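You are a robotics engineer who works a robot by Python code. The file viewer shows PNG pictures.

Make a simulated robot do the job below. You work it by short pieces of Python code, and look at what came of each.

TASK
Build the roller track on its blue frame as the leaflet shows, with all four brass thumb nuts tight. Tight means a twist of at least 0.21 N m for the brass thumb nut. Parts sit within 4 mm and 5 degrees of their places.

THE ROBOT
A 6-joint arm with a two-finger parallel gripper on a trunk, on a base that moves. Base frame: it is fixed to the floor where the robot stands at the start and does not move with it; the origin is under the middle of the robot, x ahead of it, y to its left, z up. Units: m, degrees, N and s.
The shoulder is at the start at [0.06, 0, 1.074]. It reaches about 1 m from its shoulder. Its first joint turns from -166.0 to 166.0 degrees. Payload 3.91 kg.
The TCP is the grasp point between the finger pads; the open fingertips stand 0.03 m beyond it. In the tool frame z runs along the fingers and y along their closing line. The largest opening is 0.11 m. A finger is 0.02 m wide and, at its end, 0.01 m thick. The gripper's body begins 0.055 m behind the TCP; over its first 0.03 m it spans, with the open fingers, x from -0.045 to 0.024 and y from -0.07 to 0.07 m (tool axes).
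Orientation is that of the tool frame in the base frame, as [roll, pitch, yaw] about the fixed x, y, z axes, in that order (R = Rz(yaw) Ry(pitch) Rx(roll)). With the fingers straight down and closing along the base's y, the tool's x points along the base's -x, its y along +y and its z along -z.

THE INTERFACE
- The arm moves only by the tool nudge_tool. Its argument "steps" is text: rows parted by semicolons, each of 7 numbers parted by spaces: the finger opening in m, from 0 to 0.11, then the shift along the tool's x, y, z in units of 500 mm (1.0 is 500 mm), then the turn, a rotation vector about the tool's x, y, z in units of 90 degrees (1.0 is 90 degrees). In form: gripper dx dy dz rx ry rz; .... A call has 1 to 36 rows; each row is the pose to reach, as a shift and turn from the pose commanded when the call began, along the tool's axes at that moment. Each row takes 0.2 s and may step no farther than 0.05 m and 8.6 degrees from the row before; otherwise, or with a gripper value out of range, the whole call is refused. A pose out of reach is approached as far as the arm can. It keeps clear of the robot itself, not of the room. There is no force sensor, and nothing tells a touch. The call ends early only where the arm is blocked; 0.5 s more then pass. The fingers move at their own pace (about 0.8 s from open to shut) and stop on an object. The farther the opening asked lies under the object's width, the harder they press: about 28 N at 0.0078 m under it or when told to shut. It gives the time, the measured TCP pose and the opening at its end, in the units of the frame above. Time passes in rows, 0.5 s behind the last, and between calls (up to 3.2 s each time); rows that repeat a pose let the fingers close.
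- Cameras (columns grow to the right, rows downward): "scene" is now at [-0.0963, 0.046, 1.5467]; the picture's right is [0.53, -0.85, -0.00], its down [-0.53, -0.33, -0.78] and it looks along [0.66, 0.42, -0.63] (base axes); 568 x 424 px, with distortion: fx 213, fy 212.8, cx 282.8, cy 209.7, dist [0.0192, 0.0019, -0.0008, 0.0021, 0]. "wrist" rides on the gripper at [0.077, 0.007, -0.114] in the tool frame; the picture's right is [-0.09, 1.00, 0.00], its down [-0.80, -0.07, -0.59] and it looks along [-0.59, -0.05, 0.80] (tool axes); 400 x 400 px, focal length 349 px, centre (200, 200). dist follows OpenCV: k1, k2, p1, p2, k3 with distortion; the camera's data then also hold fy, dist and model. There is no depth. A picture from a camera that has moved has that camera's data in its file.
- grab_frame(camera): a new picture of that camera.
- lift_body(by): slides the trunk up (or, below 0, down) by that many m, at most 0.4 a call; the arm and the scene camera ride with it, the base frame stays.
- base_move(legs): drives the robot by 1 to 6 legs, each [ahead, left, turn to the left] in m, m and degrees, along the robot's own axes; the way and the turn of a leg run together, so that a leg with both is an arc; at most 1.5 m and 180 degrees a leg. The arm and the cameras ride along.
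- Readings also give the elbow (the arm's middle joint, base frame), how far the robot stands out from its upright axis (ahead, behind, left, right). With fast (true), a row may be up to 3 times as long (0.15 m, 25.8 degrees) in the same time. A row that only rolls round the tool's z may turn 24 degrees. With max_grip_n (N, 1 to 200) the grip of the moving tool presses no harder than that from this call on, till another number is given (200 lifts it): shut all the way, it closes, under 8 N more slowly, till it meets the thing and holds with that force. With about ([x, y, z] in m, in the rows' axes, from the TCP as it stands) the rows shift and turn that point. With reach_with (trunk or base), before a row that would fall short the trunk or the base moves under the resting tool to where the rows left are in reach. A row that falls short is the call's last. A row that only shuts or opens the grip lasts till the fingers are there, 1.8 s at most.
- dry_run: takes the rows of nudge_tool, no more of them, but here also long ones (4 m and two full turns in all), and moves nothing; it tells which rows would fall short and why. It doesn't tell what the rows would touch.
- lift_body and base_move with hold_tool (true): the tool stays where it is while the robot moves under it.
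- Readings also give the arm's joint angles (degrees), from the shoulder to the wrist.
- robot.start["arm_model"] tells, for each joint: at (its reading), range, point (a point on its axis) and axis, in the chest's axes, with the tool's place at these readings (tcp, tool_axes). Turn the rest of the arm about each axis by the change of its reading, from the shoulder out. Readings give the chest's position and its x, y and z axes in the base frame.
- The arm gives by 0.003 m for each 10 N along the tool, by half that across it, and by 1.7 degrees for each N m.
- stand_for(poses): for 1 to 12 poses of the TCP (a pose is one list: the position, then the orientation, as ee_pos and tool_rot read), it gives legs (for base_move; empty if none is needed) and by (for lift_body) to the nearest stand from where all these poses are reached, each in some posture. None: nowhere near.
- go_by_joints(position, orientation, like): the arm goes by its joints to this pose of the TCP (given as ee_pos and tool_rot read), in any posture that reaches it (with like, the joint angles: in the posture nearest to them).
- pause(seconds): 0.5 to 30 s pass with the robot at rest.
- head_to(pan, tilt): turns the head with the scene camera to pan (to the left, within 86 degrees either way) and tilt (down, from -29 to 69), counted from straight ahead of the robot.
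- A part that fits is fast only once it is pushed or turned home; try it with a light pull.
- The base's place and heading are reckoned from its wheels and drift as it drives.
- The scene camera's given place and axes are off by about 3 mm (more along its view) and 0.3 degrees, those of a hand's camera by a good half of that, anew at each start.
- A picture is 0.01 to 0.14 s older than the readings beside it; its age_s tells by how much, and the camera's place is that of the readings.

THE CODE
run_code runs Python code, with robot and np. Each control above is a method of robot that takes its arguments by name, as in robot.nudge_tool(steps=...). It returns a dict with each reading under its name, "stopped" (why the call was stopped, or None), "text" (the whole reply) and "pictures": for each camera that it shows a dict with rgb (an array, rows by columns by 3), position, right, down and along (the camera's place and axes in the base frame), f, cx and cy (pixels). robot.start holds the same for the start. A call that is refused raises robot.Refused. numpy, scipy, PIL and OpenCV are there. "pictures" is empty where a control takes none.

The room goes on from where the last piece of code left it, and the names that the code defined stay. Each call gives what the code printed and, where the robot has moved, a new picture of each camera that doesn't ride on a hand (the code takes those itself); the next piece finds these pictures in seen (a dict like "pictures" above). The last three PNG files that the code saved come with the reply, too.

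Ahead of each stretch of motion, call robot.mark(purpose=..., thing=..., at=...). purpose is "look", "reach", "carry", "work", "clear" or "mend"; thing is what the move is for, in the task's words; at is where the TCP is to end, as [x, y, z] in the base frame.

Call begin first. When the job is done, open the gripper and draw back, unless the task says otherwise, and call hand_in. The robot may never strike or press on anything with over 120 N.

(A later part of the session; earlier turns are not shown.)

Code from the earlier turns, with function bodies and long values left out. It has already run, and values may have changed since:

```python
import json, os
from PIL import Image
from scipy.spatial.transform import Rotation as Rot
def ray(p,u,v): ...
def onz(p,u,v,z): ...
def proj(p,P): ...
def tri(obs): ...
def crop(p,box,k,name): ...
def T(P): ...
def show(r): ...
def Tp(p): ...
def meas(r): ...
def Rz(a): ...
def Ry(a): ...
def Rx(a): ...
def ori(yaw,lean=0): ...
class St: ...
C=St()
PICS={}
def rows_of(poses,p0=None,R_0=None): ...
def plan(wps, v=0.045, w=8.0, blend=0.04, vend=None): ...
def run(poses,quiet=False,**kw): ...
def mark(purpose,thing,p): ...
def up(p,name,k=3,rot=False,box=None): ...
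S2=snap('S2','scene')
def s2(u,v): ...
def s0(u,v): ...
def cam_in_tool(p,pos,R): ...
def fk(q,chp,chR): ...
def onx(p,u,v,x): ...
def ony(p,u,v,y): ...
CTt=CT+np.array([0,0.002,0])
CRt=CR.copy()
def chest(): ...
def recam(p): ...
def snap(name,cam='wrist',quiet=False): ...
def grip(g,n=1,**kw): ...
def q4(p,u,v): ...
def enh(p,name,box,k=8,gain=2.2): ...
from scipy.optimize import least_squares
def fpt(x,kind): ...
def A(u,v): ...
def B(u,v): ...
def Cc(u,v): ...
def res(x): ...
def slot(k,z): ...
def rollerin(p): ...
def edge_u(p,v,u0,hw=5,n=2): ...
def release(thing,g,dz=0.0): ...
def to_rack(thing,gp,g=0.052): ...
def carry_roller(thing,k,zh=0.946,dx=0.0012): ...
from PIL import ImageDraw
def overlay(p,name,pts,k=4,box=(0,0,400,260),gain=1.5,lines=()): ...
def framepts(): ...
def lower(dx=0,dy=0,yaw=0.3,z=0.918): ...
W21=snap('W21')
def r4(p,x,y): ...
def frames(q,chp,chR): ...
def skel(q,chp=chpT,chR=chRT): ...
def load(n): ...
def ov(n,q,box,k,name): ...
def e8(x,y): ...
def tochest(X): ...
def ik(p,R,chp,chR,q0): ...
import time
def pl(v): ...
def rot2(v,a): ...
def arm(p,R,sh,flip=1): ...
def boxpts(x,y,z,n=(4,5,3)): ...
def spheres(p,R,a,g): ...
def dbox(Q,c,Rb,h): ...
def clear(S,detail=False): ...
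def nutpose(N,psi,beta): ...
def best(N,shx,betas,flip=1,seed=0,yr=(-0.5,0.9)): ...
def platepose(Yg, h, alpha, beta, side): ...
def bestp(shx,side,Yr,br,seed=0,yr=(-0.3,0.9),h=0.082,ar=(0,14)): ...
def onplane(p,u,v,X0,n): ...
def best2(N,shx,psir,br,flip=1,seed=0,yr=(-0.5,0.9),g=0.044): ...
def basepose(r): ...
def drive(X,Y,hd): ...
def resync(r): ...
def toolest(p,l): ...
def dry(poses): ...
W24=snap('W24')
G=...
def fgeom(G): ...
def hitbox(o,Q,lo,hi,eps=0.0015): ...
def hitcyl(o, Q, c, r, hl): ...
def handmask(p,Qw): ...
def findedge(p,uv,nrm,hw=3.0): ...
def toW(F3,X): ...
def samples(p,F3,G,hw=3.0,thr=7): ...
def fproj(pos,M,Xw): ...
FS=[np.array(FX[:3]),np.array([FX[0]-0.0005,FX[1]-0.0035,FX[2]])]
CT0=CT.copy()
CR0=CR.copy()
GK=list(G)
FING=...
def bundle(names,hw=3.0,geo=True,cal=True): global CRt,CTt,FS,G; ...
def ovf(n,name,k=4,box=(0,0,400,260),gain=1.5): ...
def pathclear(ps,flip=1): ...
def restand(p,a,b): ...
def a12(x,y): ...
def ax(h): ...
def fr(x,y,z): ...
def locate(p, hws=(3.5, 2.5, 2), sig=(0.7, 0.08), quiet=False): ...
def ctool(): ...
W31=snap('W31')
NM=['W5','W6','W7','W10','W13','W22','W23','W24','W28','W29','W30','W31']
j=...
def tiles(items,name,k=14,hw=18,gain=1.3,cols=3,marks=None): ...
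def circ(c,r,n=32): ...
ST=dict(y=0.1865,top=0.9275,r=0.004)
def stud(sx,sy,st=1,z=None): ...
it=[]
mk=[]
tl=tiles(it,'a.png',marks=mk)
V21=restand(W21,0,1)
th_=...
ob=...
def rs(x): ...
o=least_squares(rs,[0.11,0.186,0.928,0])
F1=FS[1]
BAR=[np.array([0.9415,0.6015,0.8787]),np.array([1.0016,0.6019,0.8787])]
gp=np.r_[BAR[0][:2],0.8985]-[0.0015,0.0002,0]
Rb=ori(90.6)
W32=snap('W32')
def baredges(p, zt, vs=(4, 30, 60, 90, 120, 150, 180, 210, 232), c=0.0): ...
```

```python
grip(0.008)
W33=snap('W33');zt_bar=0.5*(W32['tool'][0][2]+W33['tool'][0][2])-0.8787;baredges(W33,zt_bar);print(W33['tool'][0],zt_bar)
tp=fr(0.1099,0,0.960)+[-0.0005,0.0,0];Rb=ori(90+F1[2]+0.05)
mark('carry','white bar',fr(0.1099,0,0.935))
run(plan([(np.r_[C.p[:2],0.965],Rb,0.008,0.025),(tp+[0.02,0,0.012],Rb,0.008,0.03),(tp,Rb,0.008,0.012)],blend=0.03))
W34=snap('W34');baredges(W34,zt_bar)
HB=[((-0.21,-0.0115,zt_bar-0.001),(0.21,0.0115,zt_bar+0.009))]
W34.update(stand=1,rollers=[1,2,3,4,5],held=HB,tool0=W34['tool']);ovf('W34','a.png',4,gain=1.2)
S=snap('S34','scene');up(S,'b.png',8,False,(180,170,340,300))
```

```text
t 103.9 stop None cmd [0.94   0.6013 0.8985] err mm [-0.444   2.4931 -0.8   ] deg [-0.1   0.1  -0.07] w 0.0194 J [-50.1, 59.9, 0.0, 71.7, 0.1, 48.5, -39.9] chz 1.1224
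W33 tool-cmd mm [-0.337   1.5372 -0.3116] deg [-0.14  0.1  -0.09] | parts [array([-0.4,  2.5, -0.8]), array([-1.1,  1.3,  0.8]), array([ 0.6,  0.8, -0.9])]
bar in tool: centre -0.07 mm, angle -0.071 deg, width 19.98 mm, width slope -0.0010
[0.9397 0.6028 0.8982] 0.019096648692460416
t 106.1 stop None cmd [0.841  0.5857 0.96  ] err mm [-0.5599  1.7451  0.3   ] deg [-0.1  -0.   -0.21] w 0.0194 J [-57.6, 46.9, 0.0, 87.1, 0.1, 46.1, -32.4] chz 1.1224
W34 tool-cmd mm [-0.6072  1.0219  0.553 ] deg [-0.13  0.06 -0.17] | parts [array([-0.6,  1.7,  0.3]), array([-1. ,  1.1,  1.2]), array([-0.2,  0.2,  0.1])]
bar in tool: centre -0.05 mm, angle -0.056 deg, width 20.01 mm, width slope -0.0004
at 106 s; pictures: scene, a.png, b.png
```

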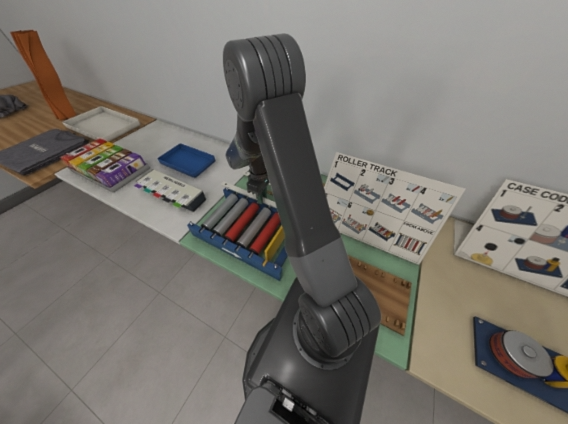

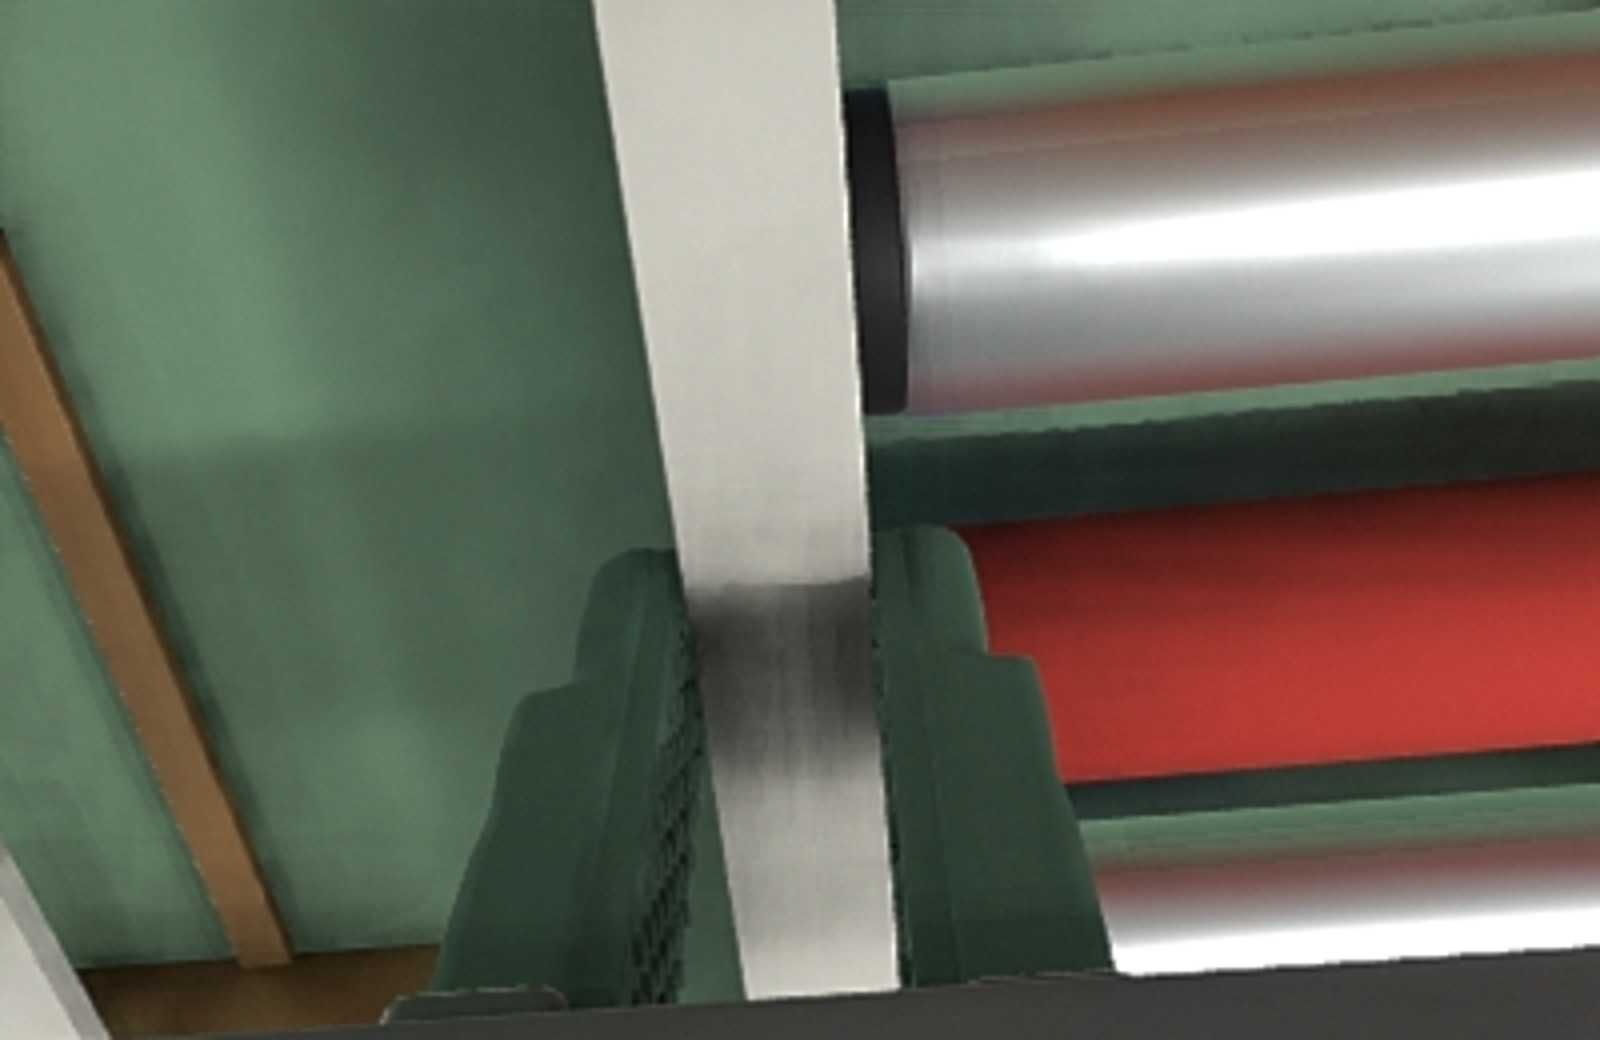

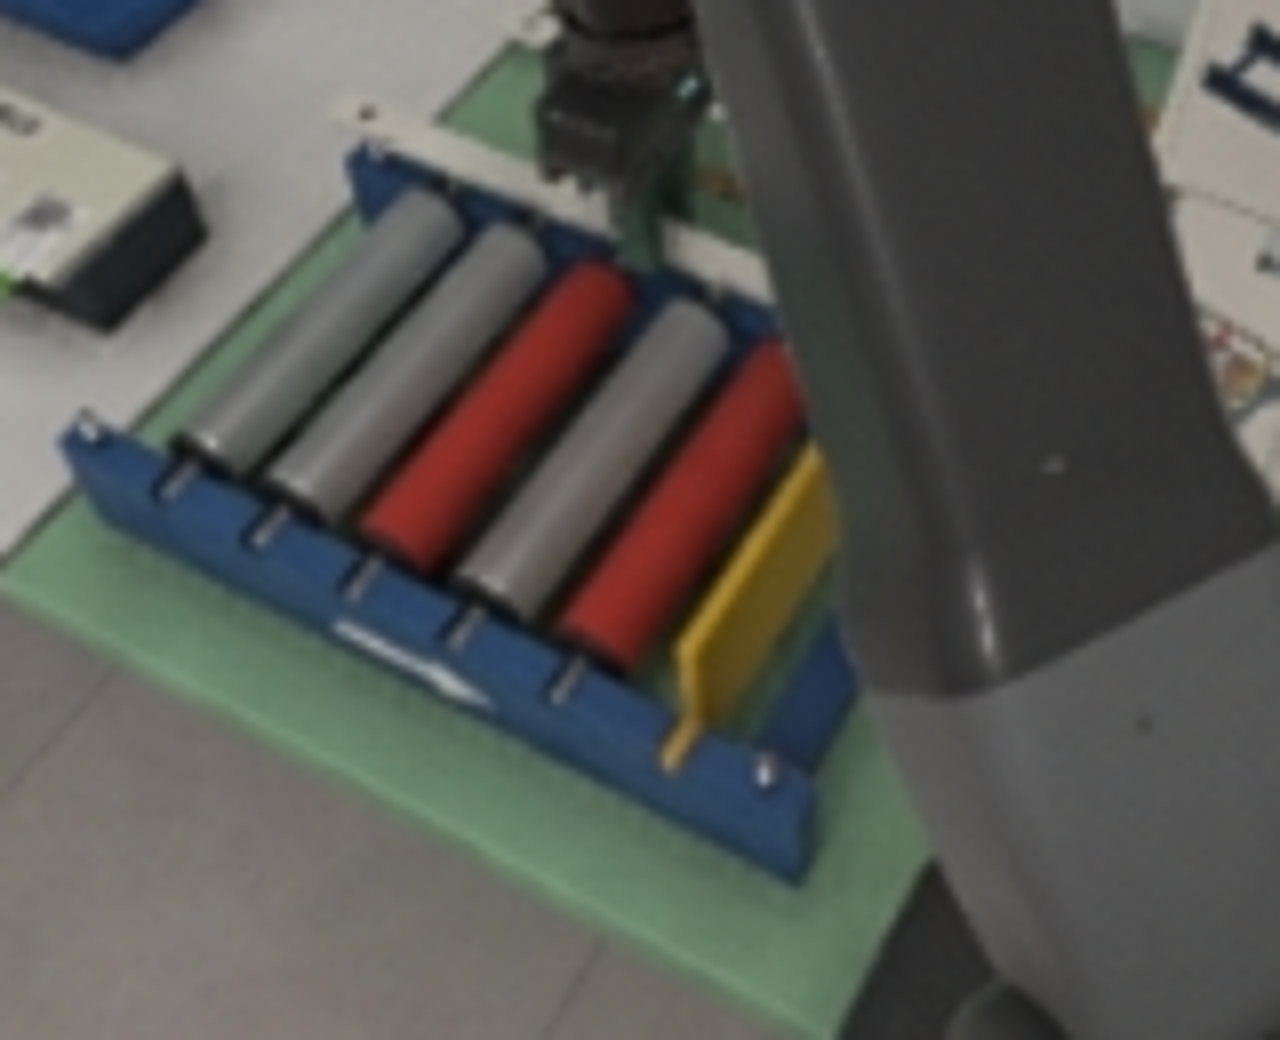

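```python
H=dict(r=0.0186,zr=0.9008,ring=0.091,sx0=0.2345,sx1=0.2455,sz=0.843,syaw=0.0,bx=0.2702,byaw=0.0)
for k in range(1,6): H.update({'dx%d'%k:0.,'yn%d'%k:0.,'yf%d'%k:0.})
XS=np.linspace(-0.085,0.085,18);PH=np.radians(np.linspace(-80,80,17))
def feats(p,g,h,o):
    segs,_=fgeom(g)
    if 'FI' not in globals():
        global FI,FT
        I=[];Tt=[]
        for i,sg in enumerate(segs):
            L=np.linalg.norm(sg[1]-sg[0]);n=max(2,int(L/0.009))
            for t in np.linspace(0.004/L,1-0.004/L,n): I.append(i);Tt.append(t)
        FI,FT=np.array(I),np.array(Tt)
    X=[segs[FI,0]+(segs[FI,1]-segs[FI,0])*FT[:,None]];D=[segs[FI,1]-segs[FI,0]];K=[np.zeros(len(FI))]
    for k in p['rollers']:
        yk=(3.5-k)*0.056;yn,yf=yk+h['yn%d'%k],yk+h['yf%d'%k];ya=lambda x:yn+(yf-yn)*(x+0.1)/0.2
        v=np.c_[o[1]-ya(XS),np.full(len(XS),o[2]-h['zr'])];dist=np.linalg.norm(v,axis=1);a0=np.arctan2(v[:,1],v[:,0]);da=np.arccos(h['r']/dist)
        for sg in(1,-1):
            X.append(np.c_[XS,ya(XS)+h['r']*np.cos(a0+sg*da),h['zr']+h['r']*np.sin(a0+sg*da)]);D.append(np.tile([1.,0,0],(len(XS),1)));K.append(np.full(len(XS),k))
            x=h['dx%d'%k]+sg*h['ring'];aa=a0.mean()+PH*0.8
            X.append(np.c_[np.full(len(PH),x),ya(x)+h['r']*np.cos(aa),h['zr']+h['r']*np.sin(aa)]);D.append(np.c_[0*aa,-np.sin(aa),np.cos(aa)]);K.append(np.full(len(PH),k))
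    ys=np.linspace(-0.09,0.11,24)
    for x in(h['sx0'],h['sx1']): X.append(np.c_[x-ys*h['syaw']*10,ys,np.full(24,h['sz'])]);D.append(np.tile([0,1.,0],(24,1)));K.append(np.full(24,8))
    ys=np.linspace(-0.15,0.18,30)
    for x in(-0.01,0.01): X.append(np.c_[h['bx']+x-ys*h['byaw']*10,ys,np.full(30,0.8787)]);D.append(np.tile([0,1.,0],(30,1)));K.append(np.full(30,9))
    return np.vstack(X),np.vstack(D),np.concatenate(K)
def camF(p): F3=FS[p['stand']];return Rz(-F3[2])@(p['position']-[F3[0],F3[1],0])
PLATEB=((-0.1,-0.149,0.875),(0.1,-0.136,0.968))
def barbox(x,z0=0.8697,yc=0.015): return ((x-0.0112,yc-0.207,z0),(x+0.0112,yc+0.207,z0+0.010))
def samples2(p,hw,thr=7):
    F3=FS[p['stand']];o=camF(p);X,D,K=feats(p,G,H,o);m=np.zeros(len(X),bool)
    for b_ in fgeom(G)[1]: m|=hitbox(o,X,b_[0]+2e-4,b_[1]-2e-4)
    for k in p['rollers']: m|=hitcyl(o,X,np.array([0,(3.5-k)*0.056,0.9008]),0.0205,0.099)&(K!=k)
    for b_ in p.get('extra',()): m|=hitbox(o,X,*b_,eps=-0.001)
    if p.get('farbar'): m|=hitbox(o,X,*barbox(0.2702))&(K!=9)
    else: m|=K==9
    if p['stand']==0: m|=K>=8
    Xw=toW(F3,X);m|=handmask(p,Xw);I=np.where(~m)[0]
    if len(I)==0: return I,np.zeros((0,2)),np.zeros((0,2)),o
    Xw=Xw[I];Dn=D[I]/np.linalg.norm(D[I],axis=1)[:,None];uv=proj(p,Xw);d=proj(p,Xw+Dn@Rz(F3[2]).T*1e-4)-uv;d/=np.linalg.norm(d,axis=1)[:,None];nrm=np.c_[-d[:,1],d[:,0]]
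    off,gm,ok=findedge(p,uv,nrm,hw);ok&=gm>thr
    return I[ok],(uv+nrm*off[:,None])[ok],nrm[ok],o
HK=list(H)
def rob(e): return np.sign(e)*np.sqrt(np.log1p((e/0.5)**2))*0.8
def bundle2(names,hw=3.0,cal=True):
    global CTt,CRt,FS,G,H
    ps=[PICS[n] for n in names];SM=[samples2(p,hw) for p in ps];ns=len(FS);G0=dict(G);H0=dict(H);FS0=[f.copy() for f in FS]
    cal0=np.r_[(CTt-CT0)*1000,Rot.from_matrix(CRt@CR0.T).as_rotvec(degrees=True)]
    def unpack(x):
        c=x[:6];ct=CT0+c[:3]/1000;cr=Rot.from_rotvec(c[3:6],degrees=True).as_matrix()@CR0
        g={k:G0[k]+x[8+i]/1000 for i,k in enumerate(GK)};j=8+len(GK);h={k:H0[k]+x[j+i]/1000 for i,k in enumerate(HK)};j+=len(HK)
        fs=[FS0[i]+x[j+3*i:j+3*i+3]*[.001,.001,1] for i in range(ns)];j+=3*ns
        return ct,cr,g,h,fs,j
    def tl(x,j,i): p=ps[i];return p['tool0'][0]+x[j+6*i:j+6*i+3]/1000,Rot.from_rotvec(x[j+6*i+3:j+6*i+6],degrees=True).as_matrix()@p['tool0'][1]
    def res(x):
        ct,cr,g,h,fs,j=unpack(x);out=[]
        for i,(p,(I,uv,nr,o)) in enumerate(zip(ps,SM)):
            tp,tR=tl(x,j,i);X=toW(fs[p['stand']],feats(p,g,h,o)[0][I]);out.append(rob(((fproj(tp+tR@ct,tR@cr,X)-uv)*nr).sum(1)))
        out.append((x[j:].reshape(-1,6)/[.5,.5,.5,.06,.06,.06]).ravel());out.append(x[:6]/[1.8,1.8,1.8,.2,.2,.2]);out.append(x[8:j]/5)
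        Xf=np.array([[0.010+x[6]/1000,sg*w_/2,0.024+x[7]/1000] for w_,sg,u,v in FING]);out.append(((fproj(ct,cr,Xf)-np.array(FING)[:,2:])/0.7).ravel());out.append(x[6:8]/[0.7,4])
        return np.concatenate(out)
    x0=np.zeros(8+len(GK)+len(HK)+3*ns+6*len(ps));x0[:6]=cal0
    o=least_squares(res,x0,max_nfev=12);CTt,CRt,G,H,FS,j=unpack(o.x)
    for i,p in enumerate(ps): p['tool']=tl(o.x,j,i)
    for p in PICS.values():
        if 'tool' in p: recam(p)
    cov=np.sqrt(np.diag(np.linalg.inv(o.jac.T@o.jac)))
    print('n',[len(x[0]) for x in SM],'cost %.0f'%o.cost,'cal',o.x[:8].round(2),'sd',cov[:8].round(2));return o,j
def inframe(p):
    F3=FS[p['stand']];return Rz(-F3[2])@(p['tool'][0]-[F3[0],F3[1],0]),Rz(-F3[2])@p['tool'][1]
def ov2(n,name,k=4,box=(0,0,400,260),gain=1.2):
    p=PICS[n];I,uv,nr,o=samples2(p,2);overlay(p,name,toW(FS[p['stand']],feats(p,G,H,o)[0][I]),k,box,gain)
for n in('W32','W33'): PICS[n].update(stand=1,rollers=[1,2,3,4,5],held=HB if n=='W33' else None,tool0=PICS[n]['tool'])
for n in('W5','W6','W7','W10','W13'): PICS[n]['rollers_']=PICS[n]['rollers']
for n in('W23','W24','W28','W29','W30','W31','W32','W33','W34'): PICS[n]['farbar']=True;PICS[n]['extra']=([barbox(0.2101)] if n not in('W34',) else [])+([PLATEB] if n>='W31' else [])
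NM=['W5','W6','W10','W22','W23','W24','W28','W29','W30','W31','W32','W33','W34']
t0=time.time()
for hw in(4.5,3,2.5,2): o,j=bundle2(NM,hw)
print({k:round(float(v),4) for k,v in G.items()},{k:round(float(v),4) for k,v in H.items()},FS);print(o.x[j:].reshape(-1,6).round(2),time.time()-t0)
for n in('W32','W33','W34'):
    a,b=inframe(PICS[n]);print(n,a*1000,Rot.from_matrix(b@ori(90).T).as_rotvec(degrees=True))
ov2('W34','a.png');ov2('W31','b.png');ov2('W24','c.png')
```

```text
n [196, 39, 78, 170, 213, 355, 138, 60, 50, 172, 31, 32, 69] cost 250 cal [ 0.85  1.92  1.37 -0.05  0.12  0.04  0.8   2.06] sd [0.35 0.22 0.56 0.04 0.05 0.08 0.34 0.67]
n [195, 41, 78, 172, 194, 349, 138, 58, 50, 182, 32, 32, 85] cost 173 cal [ 0.78  1.98  1.45 -0.03  0.14  0.04  0.76  2.14] sd [0.35 0.21 0.54 0.04 0.05 0.08 0.34 0.66]
n [194, 37, 77, 170, 194, 353, 138, 58, 50, 180, 32, 32, 83] cost 158 cal [ 0.79  1.99  1.43 -0.03  0.13  0.04  0.77  2.13] sd [0.35 0.21 0.54 0.04 0.05 0.08 0.34 0.67]
n [194, 36, 78, 172, 174, 355, 138, 58, 50, 180, 32, 32, 84] cost 130 cal [ 0.79  1.98  1.55 -0.04  0.14  0.06  0.79  2.24] sd [0.34 0.21 0.54 0.04 0.05 0.08 0.34 0.66]
{'zt': 0.9049, 'a': 0.1002, 'b': 0.1193, 'pitch': 0.056, 'sw': 0.0124, 'L': 0.204, 'dep': 0.0091, 'y6': -0.1422, 'sw6': 0.0094, 'zb': 0.8363, 'cm0': 0.1552, 'cm1': 0.1846, 'cmz': 0.847, 'off': -0.0001} {'r': 0.0189, 'zr': 0.8988, 'ring': 0.0919, 'sx0': 0.2341, 'sx1': 0.2457, 'sz': 0.8405, 'syaw': 0.0, 'bx': 0.2696, 'byaw': 0.0001, 'dx1': 0.0025, 'yn1': -0.0013, 'yf1': -0.0009, 'dx2': 0.0023, 'yn2': -0.0005, 'yf2': -0.0008, 'dx3': 0.0007, 'yn3': -0.0008, 'yf3': 0.0001, 'dx4': 0.0013, 'yn4': -0.0007, 'yf4': -0.0008, 'dx5': 0.0013, 'yn5': 0.0004, 'yf5': 0.0003} [array([0.7317, 0.5853, 0.3407]), array([0.7316, 0.5845, 0.541 ])]
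[[-0.11 -0.1  -0.13 -0.01 -0.02  0.  ]
 [ 0.02 -0.35 -0.23 -0.01  0.    0.01]
 [ 0.12  0.49  0.1   0.03 -0.01 -0.01]
 [-0.03 -0.04 -0.07  0.01  0.   -0.02]
 [ 0.55  0.15  0.2  -0.01 -0.02  0.03]
 [-0.36  0.44  0.12  0.02  0.03  0.01]
 [-0.11 -0.52 -0.28 -0.05  0.    0.  ]
 [-0.04  0.    0.21  0.    0.   -0.01]
 [ 0.   -0.13 -0.22  0.01  0.   -0.01]
 [-0.13  0.05  0.07  0.    0.02 -0.03]
 [-0.17 -0.    0.33  0.    0.   -0.01]
 [-0.04 -0.   -0.12 -0.   -0.01  0.01]
 [ 0.3   0.01 -0.13 -0.    0.02  0.01]] 266.923556804657
W32 [209.2756  15.8102 897.7325] [-0.095   0.0602 -0.025 ]
W33 [208.1931  16.338  898.0643] [-0.1382  0.0896 -0.0174]
W34 [109.0878   1.2182 960.4199] [-0.1322  0.0851 -0.0687]
at 106 s; pictures: a.png, b.png, c.png
```

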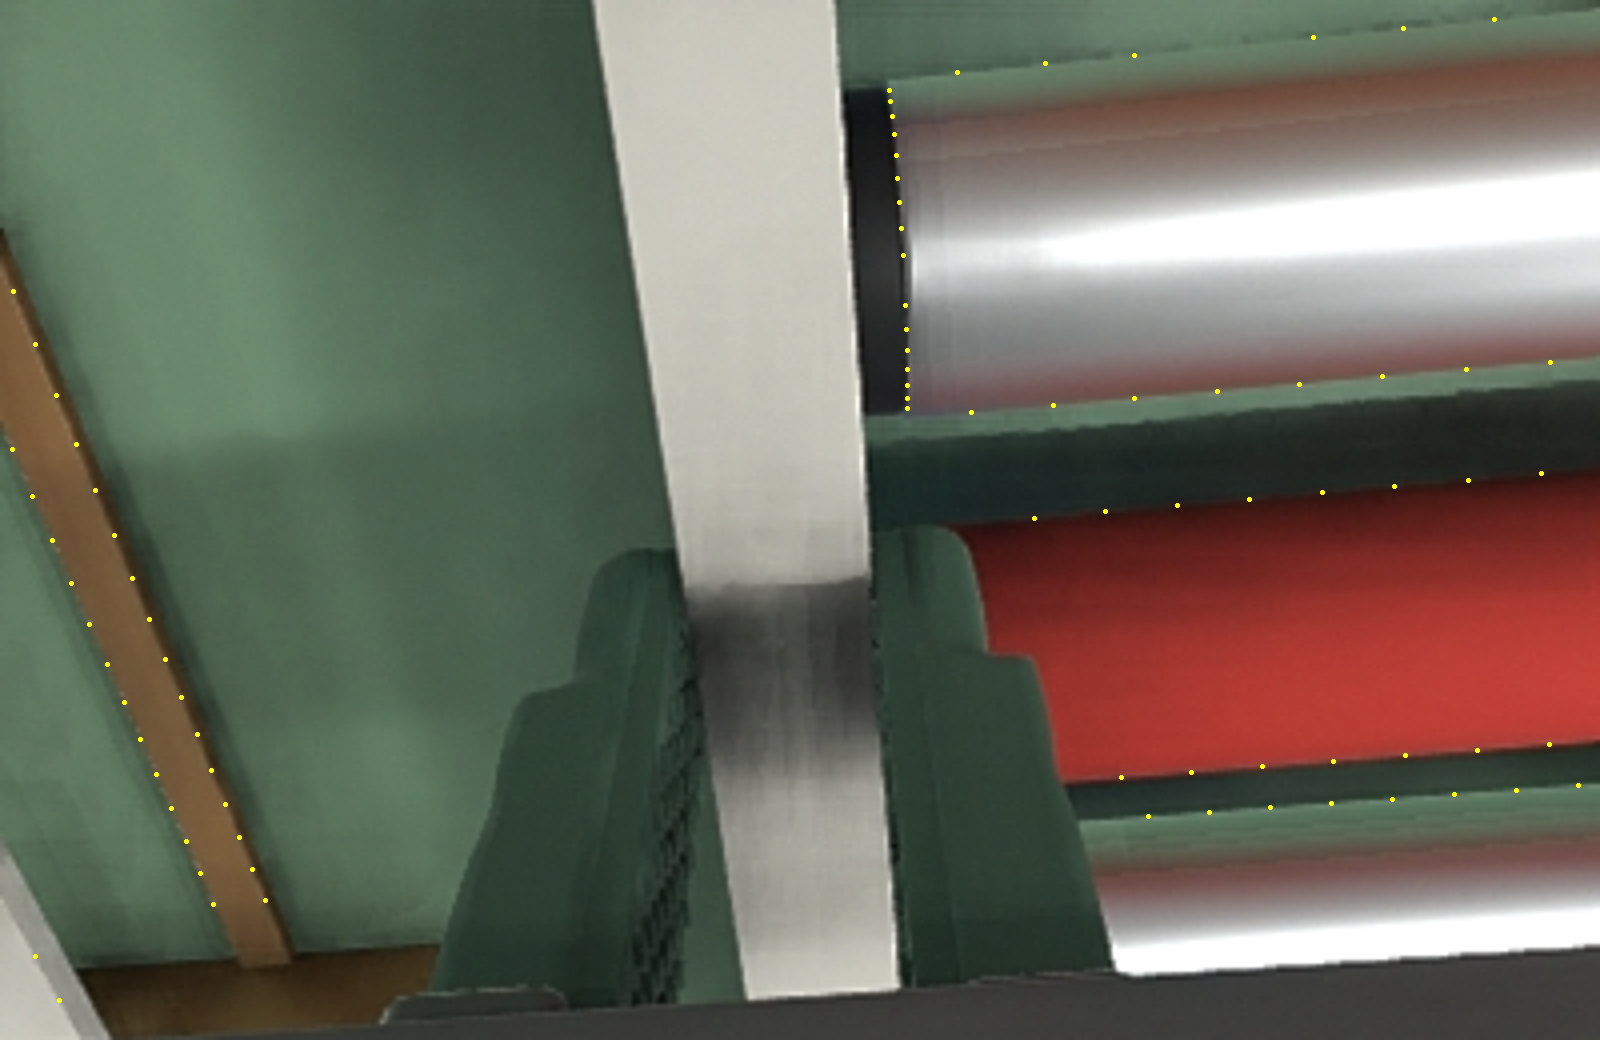

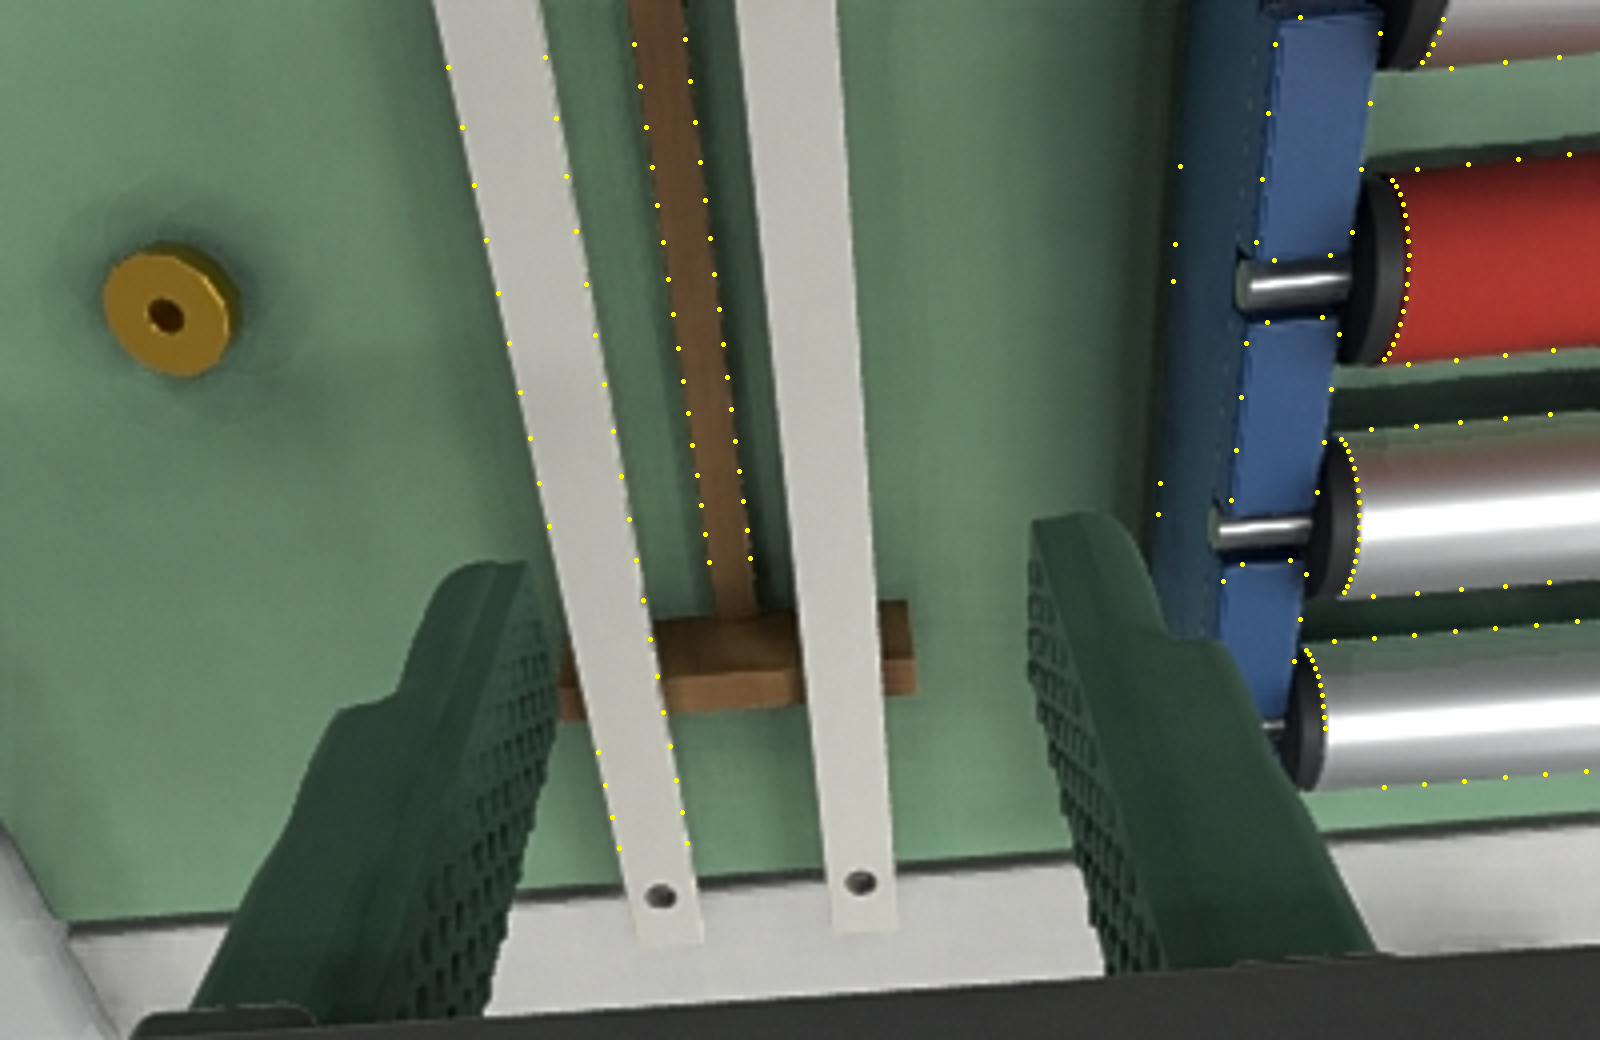

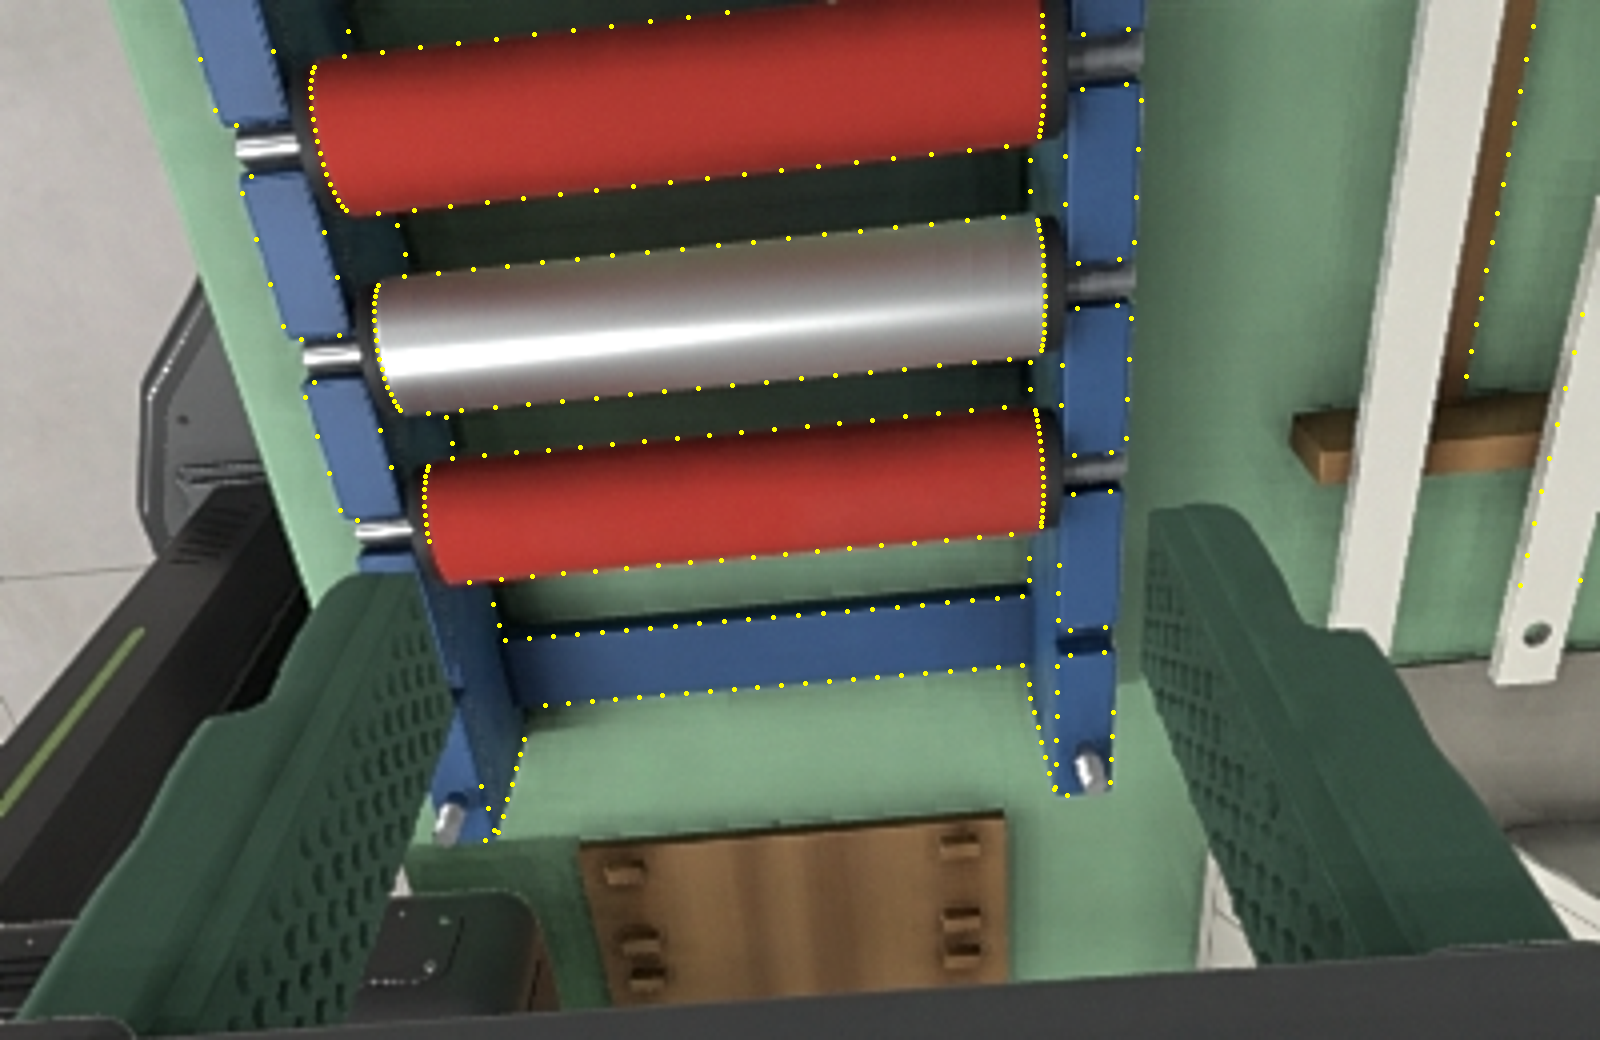

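```python
def locate(p,hws=(3.5,2.5,2),sig=(0.6,0.07),ref=90):
    F3=FS[p['stand']];x=np.zeros(6)
    for hw in hws:
        I,uv,nr,o=samples2(p,hw);X=toW(F3,feats(p,G,H,o)[0][I])
        def tl(x): return p['tool0'][0]+x[:3]/1000,Rot.from_rotvec(x[3:],degrees=True).as_matrix()@p['tool0'][1]
        def res(x):
            tp,tR=tl(x);return np.r_[rob(((fproj(tp+tR@CTt,tR@CRt,X)-uv)*nr).sum(1)),x[:3]/sig[0],x[3:]/sig[1]]
        o=least_squares(res,x);x=o.x;p['tool']=tl(x);recam(p)
    a,b=inframe(p)
    print('locate n',len(I),'shift',x.round(2),'sd',np.sqrt(np.diag(np.linalg.inv(o.jac.T@o.jac))).round(2),'in frame mm',(a*1000).round(2),'rot',Rot.from_matrix(b@ori(ref).T).as_rotvec(degrees=True).round(2))
    return a,b
CUR=dict(stand=1,rollers=[1,2,3,4,5],farbar=True,extra=[PLATEB])
def look(name,held=None,ref=90,**kw):
    p=snap(name);p.update(CUR);p.update(held=held,tool0=p['tool']);locate(p,ref=ref,**kw);return p
F1=FS[1]
tp=C.p+[0.0008,-0.0001,0]
run([(tp-[0,0,d],C.R,0.008) for d in(0.001,0.0025,0.004,0.006,0.008,0.010)])
W35=look('W35',HB);baredges(W35,zt_bar);ov2('W35','a.png',3)
S=snap('S35','scene');up(S,'b.png',12,False,(200,170,300,250))
```

```text
t 107.6 stop None cmd [0.8418 0.5856 0.95  ] err mm [0.8405 1.3465 0.3   ] deg [-0.1   0.1  -0.11] w 0.0194 J [-57.4, 48.0, 0.0, 87.1, 0.1, 45.0, -32.6] chz 1.1224
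W35 tool-cmd mm [0.2897 0.4345 0.3761] deg [-0.14  0.1  -0.13] | parts [array([0.8, 1.3, 0.3]), array([0. , 0.7, 1.5]), array([ 0. , -0.7, -0.7])]
locate n 80 shift [ 0.18  0.14  0.22  0.01  0.01 -0.01] sd [0.09 0.11 0.2  0.07 0.05 0.06] in frame mm [110.66   0.65 950.59] rot [-0.12  0.12 -0.05]
bar in tool: centre -0.06 mm, angle -0.027 deg, width 19.83 mm, width slope 0.0003
at 108 s; pictures: scene, a.png, b.png
```

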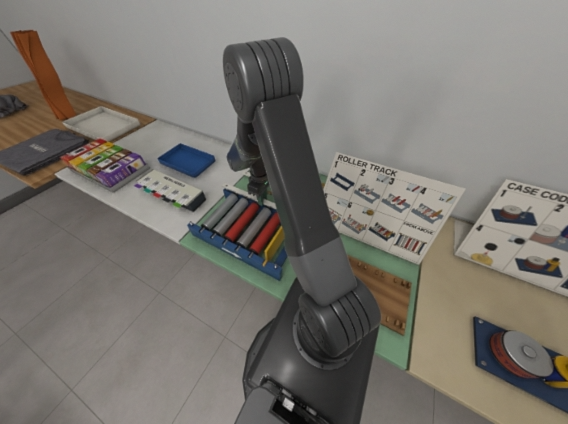

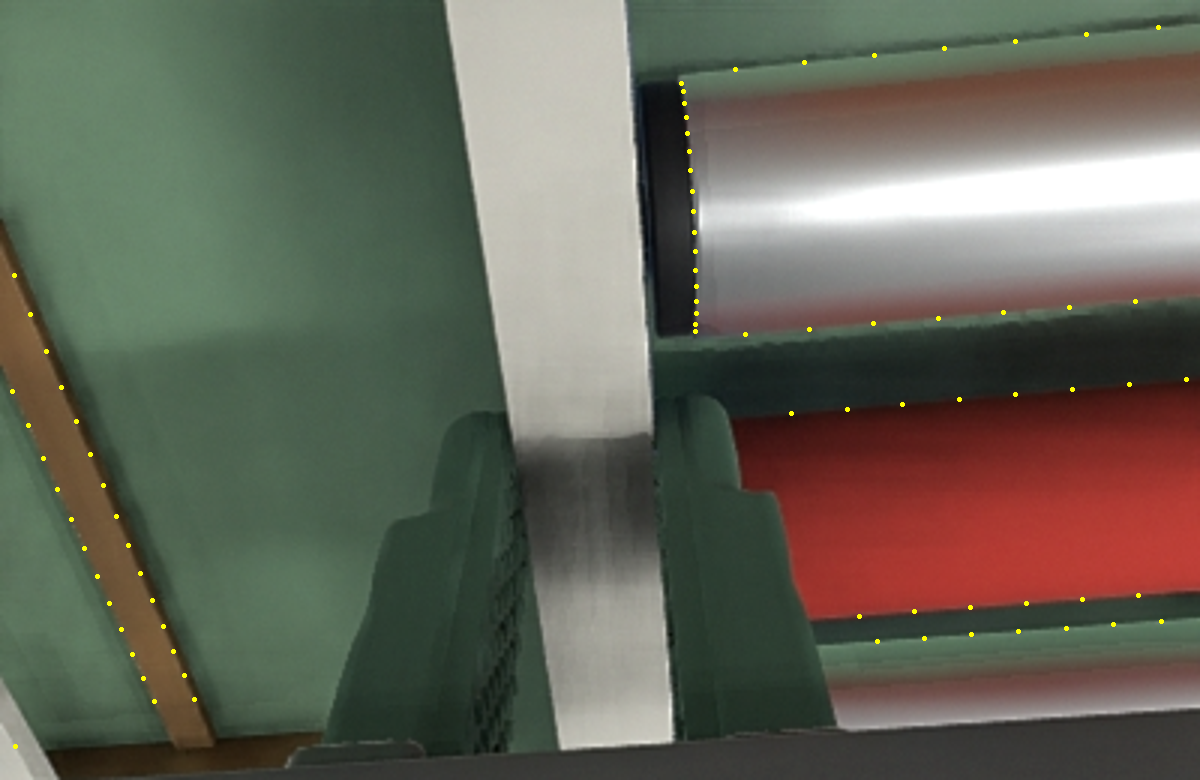

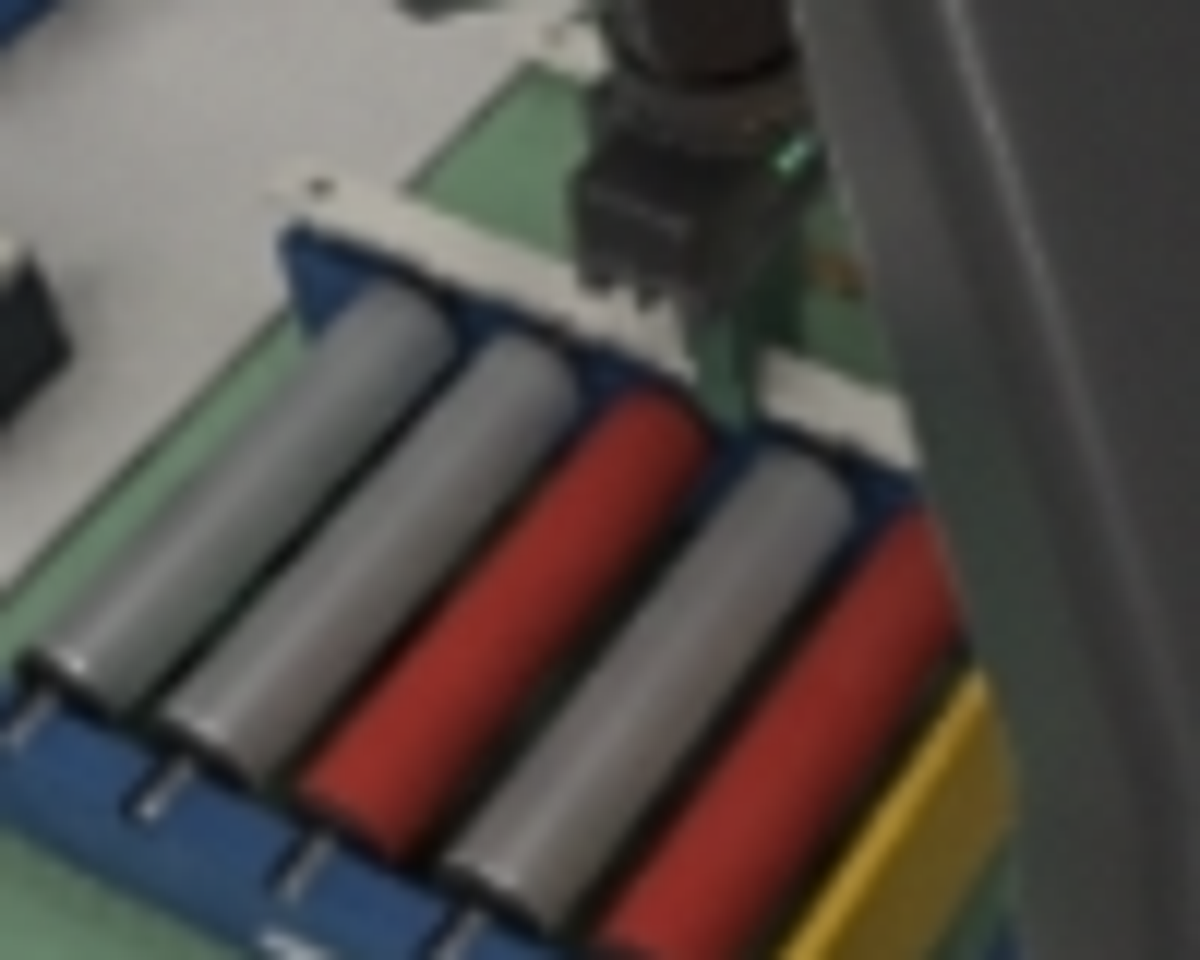

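```python
tp=C.p+[-0.0004,0,0]
run([(np.r_[tp[:2],z],C.R,0.008) for z in(0.947,0.943,0.939,0.936,0.9338)])
W36=look('W36',HB);baredges(W36,zt_bar);ov2('W36','a.png',3)
S=snap('S36','scene');up(S,'b.png',12,False,(200,170,300,250))
```

```text
t 108.8 stop None cmd [0.8414 0.5856 0.9338] err mm [1.1503 1.3896 0.5   ] deg [-0.1  -0.   -0.11] w 0.0194 J [-57.4, 49.7, 0.0, 87.3, 0.1, 43.1, -32.5] chz 1.1224
W36 tool-cmd mm [0.5521 0.9574 1.2916] deg [-0.12  0.05 -0.18] | parts [array([1.2, 1.4, 0.5]), array([0.3, 0.3, 2. ]), array([0.2, 1.1, 1.3])]
locate n 72 shift [-0.05 -0.33 -0.33  0.02  0.03  0.02] sd [0.08 0.11 0.19 0.07 0.05 0.06] in frame mm [110.29   0.7  934.77] rot [-0.1   0.08 -0.06]
bar in tool: centre -0.10 mm, angle 0.033 deg, width 19.74 mm, width slope 0.0020
at 109 s; pictures: scene, a.png, b.png
```

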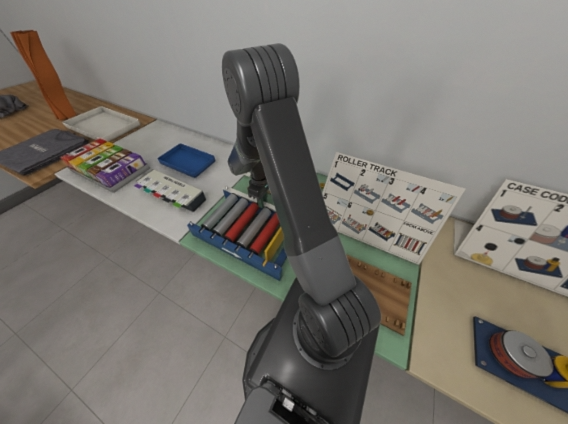

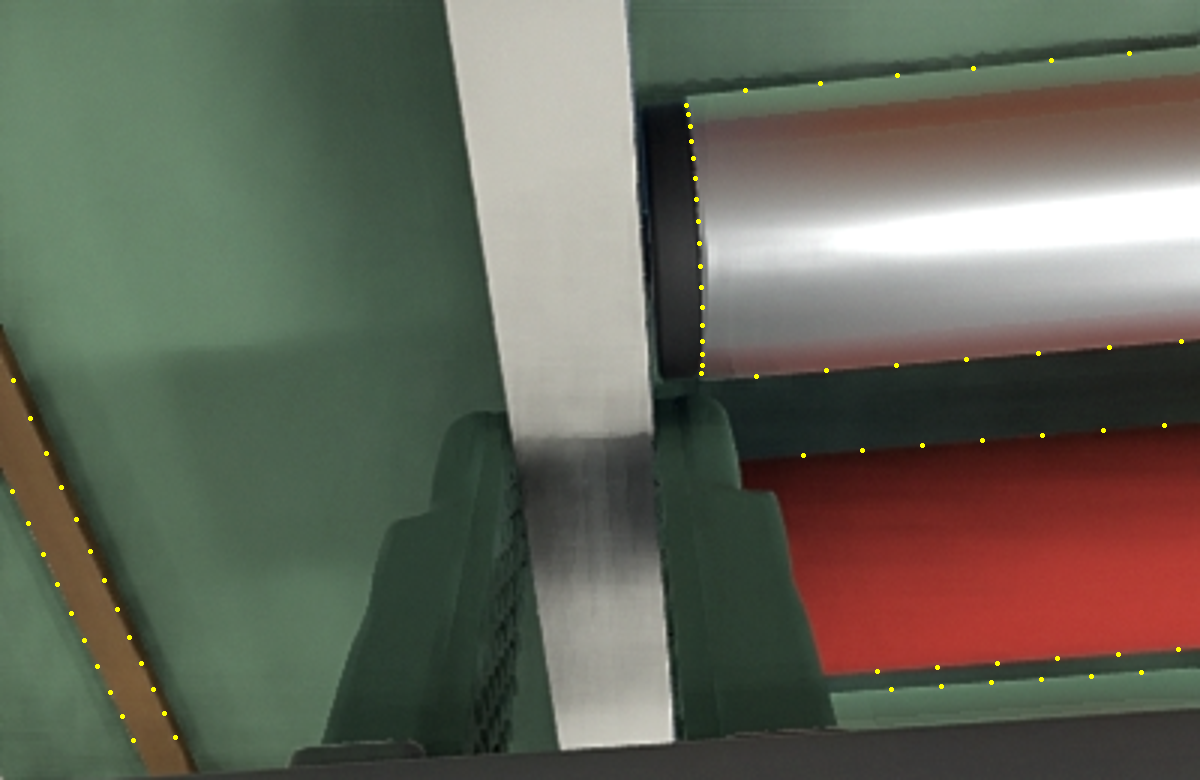

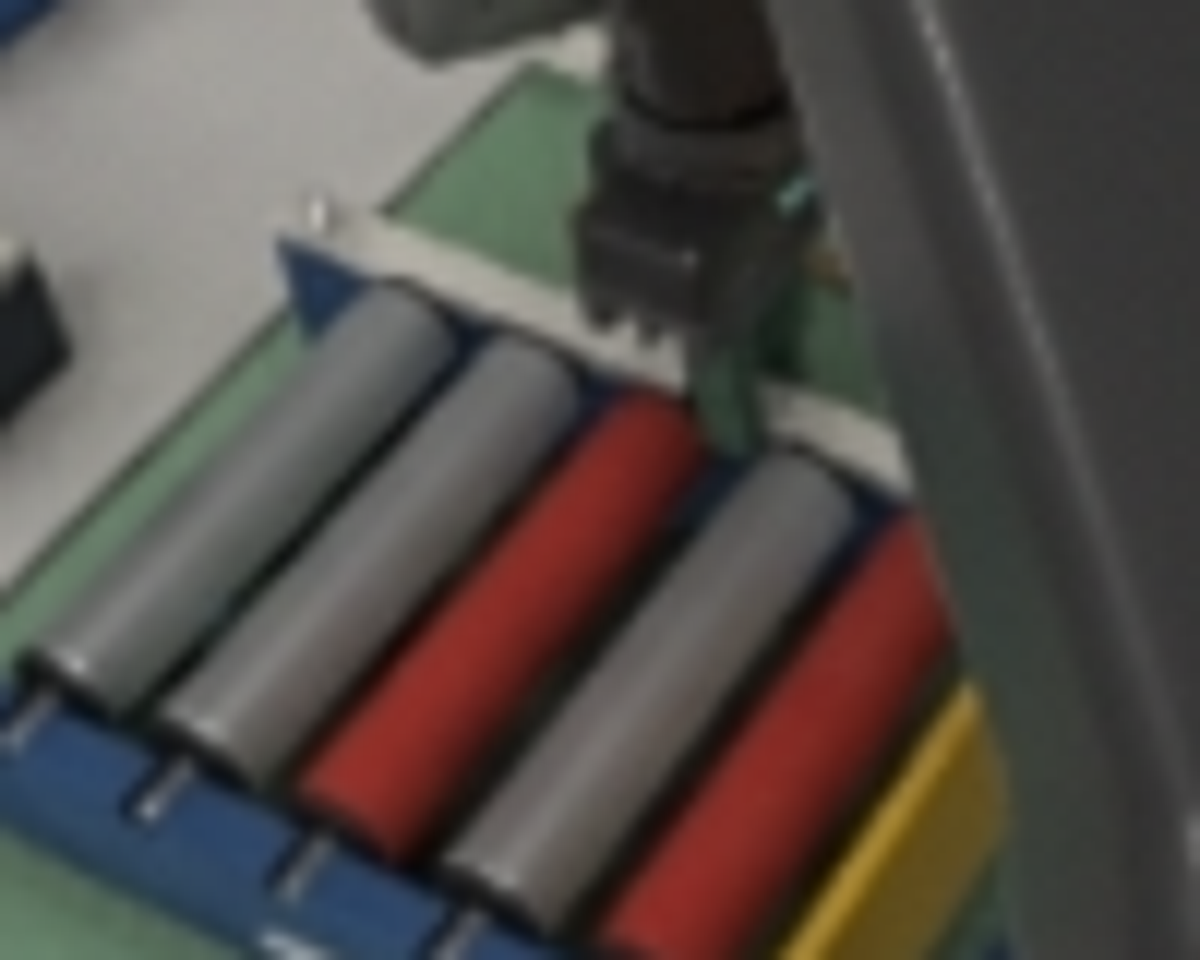

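```python
mark('clear','white bar',C.p+[0,0,0.04])
run([(C.p.copy(),C.R.copy(),g) for g in(0.024,0.032)],quiet=True)
V21=restand(W21,0,1);th_=tiles([(W31,861/4,882/4),(W31,661/4,896/4),r4(V21,1222,720),r4(V21,1509,771),(W24,1537/4,633/4),(W31,167/4,315/4)],'c.png',gain=1.0);os.remove('c.png')
def toF(X,st=1): return Rz(-FS[st][2])@(np.array(X)-[FS[st][0],FS[st][1],0])
for z in (0.878,0.8787): print([toF(onz(*th_(i,x,y),z))[:2]*1000 for i,x,y in[(1,761,253),(2,1266,247),(4,761,764)]])
gp=fr(0.2696,0.0149,0.8985)+[0.0005,-0.001,0]
mark('reach','white bar',gp)
ps=plan([(C.p+[0,0,0.045],C.R,0.036,0.025),(np.r_[gp[:2],0.975],C.R,0.042),(gp,C.R,0.042,0.022)],blend=0.035);pathclear(ps)
run(ps)
CUR['extra']=[PLATEB,barbox(0.11,0.904,0)]
W37=look('W37');baredges(W37,W37['tool'][0][2]-0.8782);ov2('W37','a.png',3)
S=snap('S37','scene');up(S,'b.png',8,False,(180,170,340,300))
```

```text
[array([270.2146, 199.8286]), array([ 269.9042, -170.9017]), array([ 270.1265, -170.2281])]
[array([270.0699, 199.2431]), array([ 269.9761, -170.2325]), array([ 269.7426, -169.794 ])]
[('frame', -8), ('frame', 14), ('frame', 24), ('frame', 41), ('bars', 72), ('bars', 62), ('bars', 47), ('bars', 27), ('bars', 5), ('bars', -6)]
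t 112.5 stop None cmd [1.0015 0.601  0.8985] err mm [ 0.6252  0.9032 -0.2   ] deg [ 0.1   0.1  -0.01] w 0.0421 J [-45.6, 64.0, 0.0, 61.7, 0.1, 54.3, -44.5] chz 1.1224
W37 tool-cmd mm [0.2136 0.281  0.2267] deg [ 0.03  0.09 -0.03] | parts [array([ 0.6,  0.9, -0.2]), array([-0.3,  0.1,  0.8]), array([ 0.3, -0.1,  0. ])]
locate n 34 shift [-0.12 -0.   -0.38 -0.   -0.03  0.02] sd [0.07 0.6  0.39 0.07 0.07 0.06] in frame mm [270.18  14.17 898.34] rot [0.03 0.06 0.09]
bar in tool: centre 0.43 mm, angle 0.069 deg, width 19.97 mm, width slope 0.0004
at 113 s; pictures: scene, a.png, b.png
```

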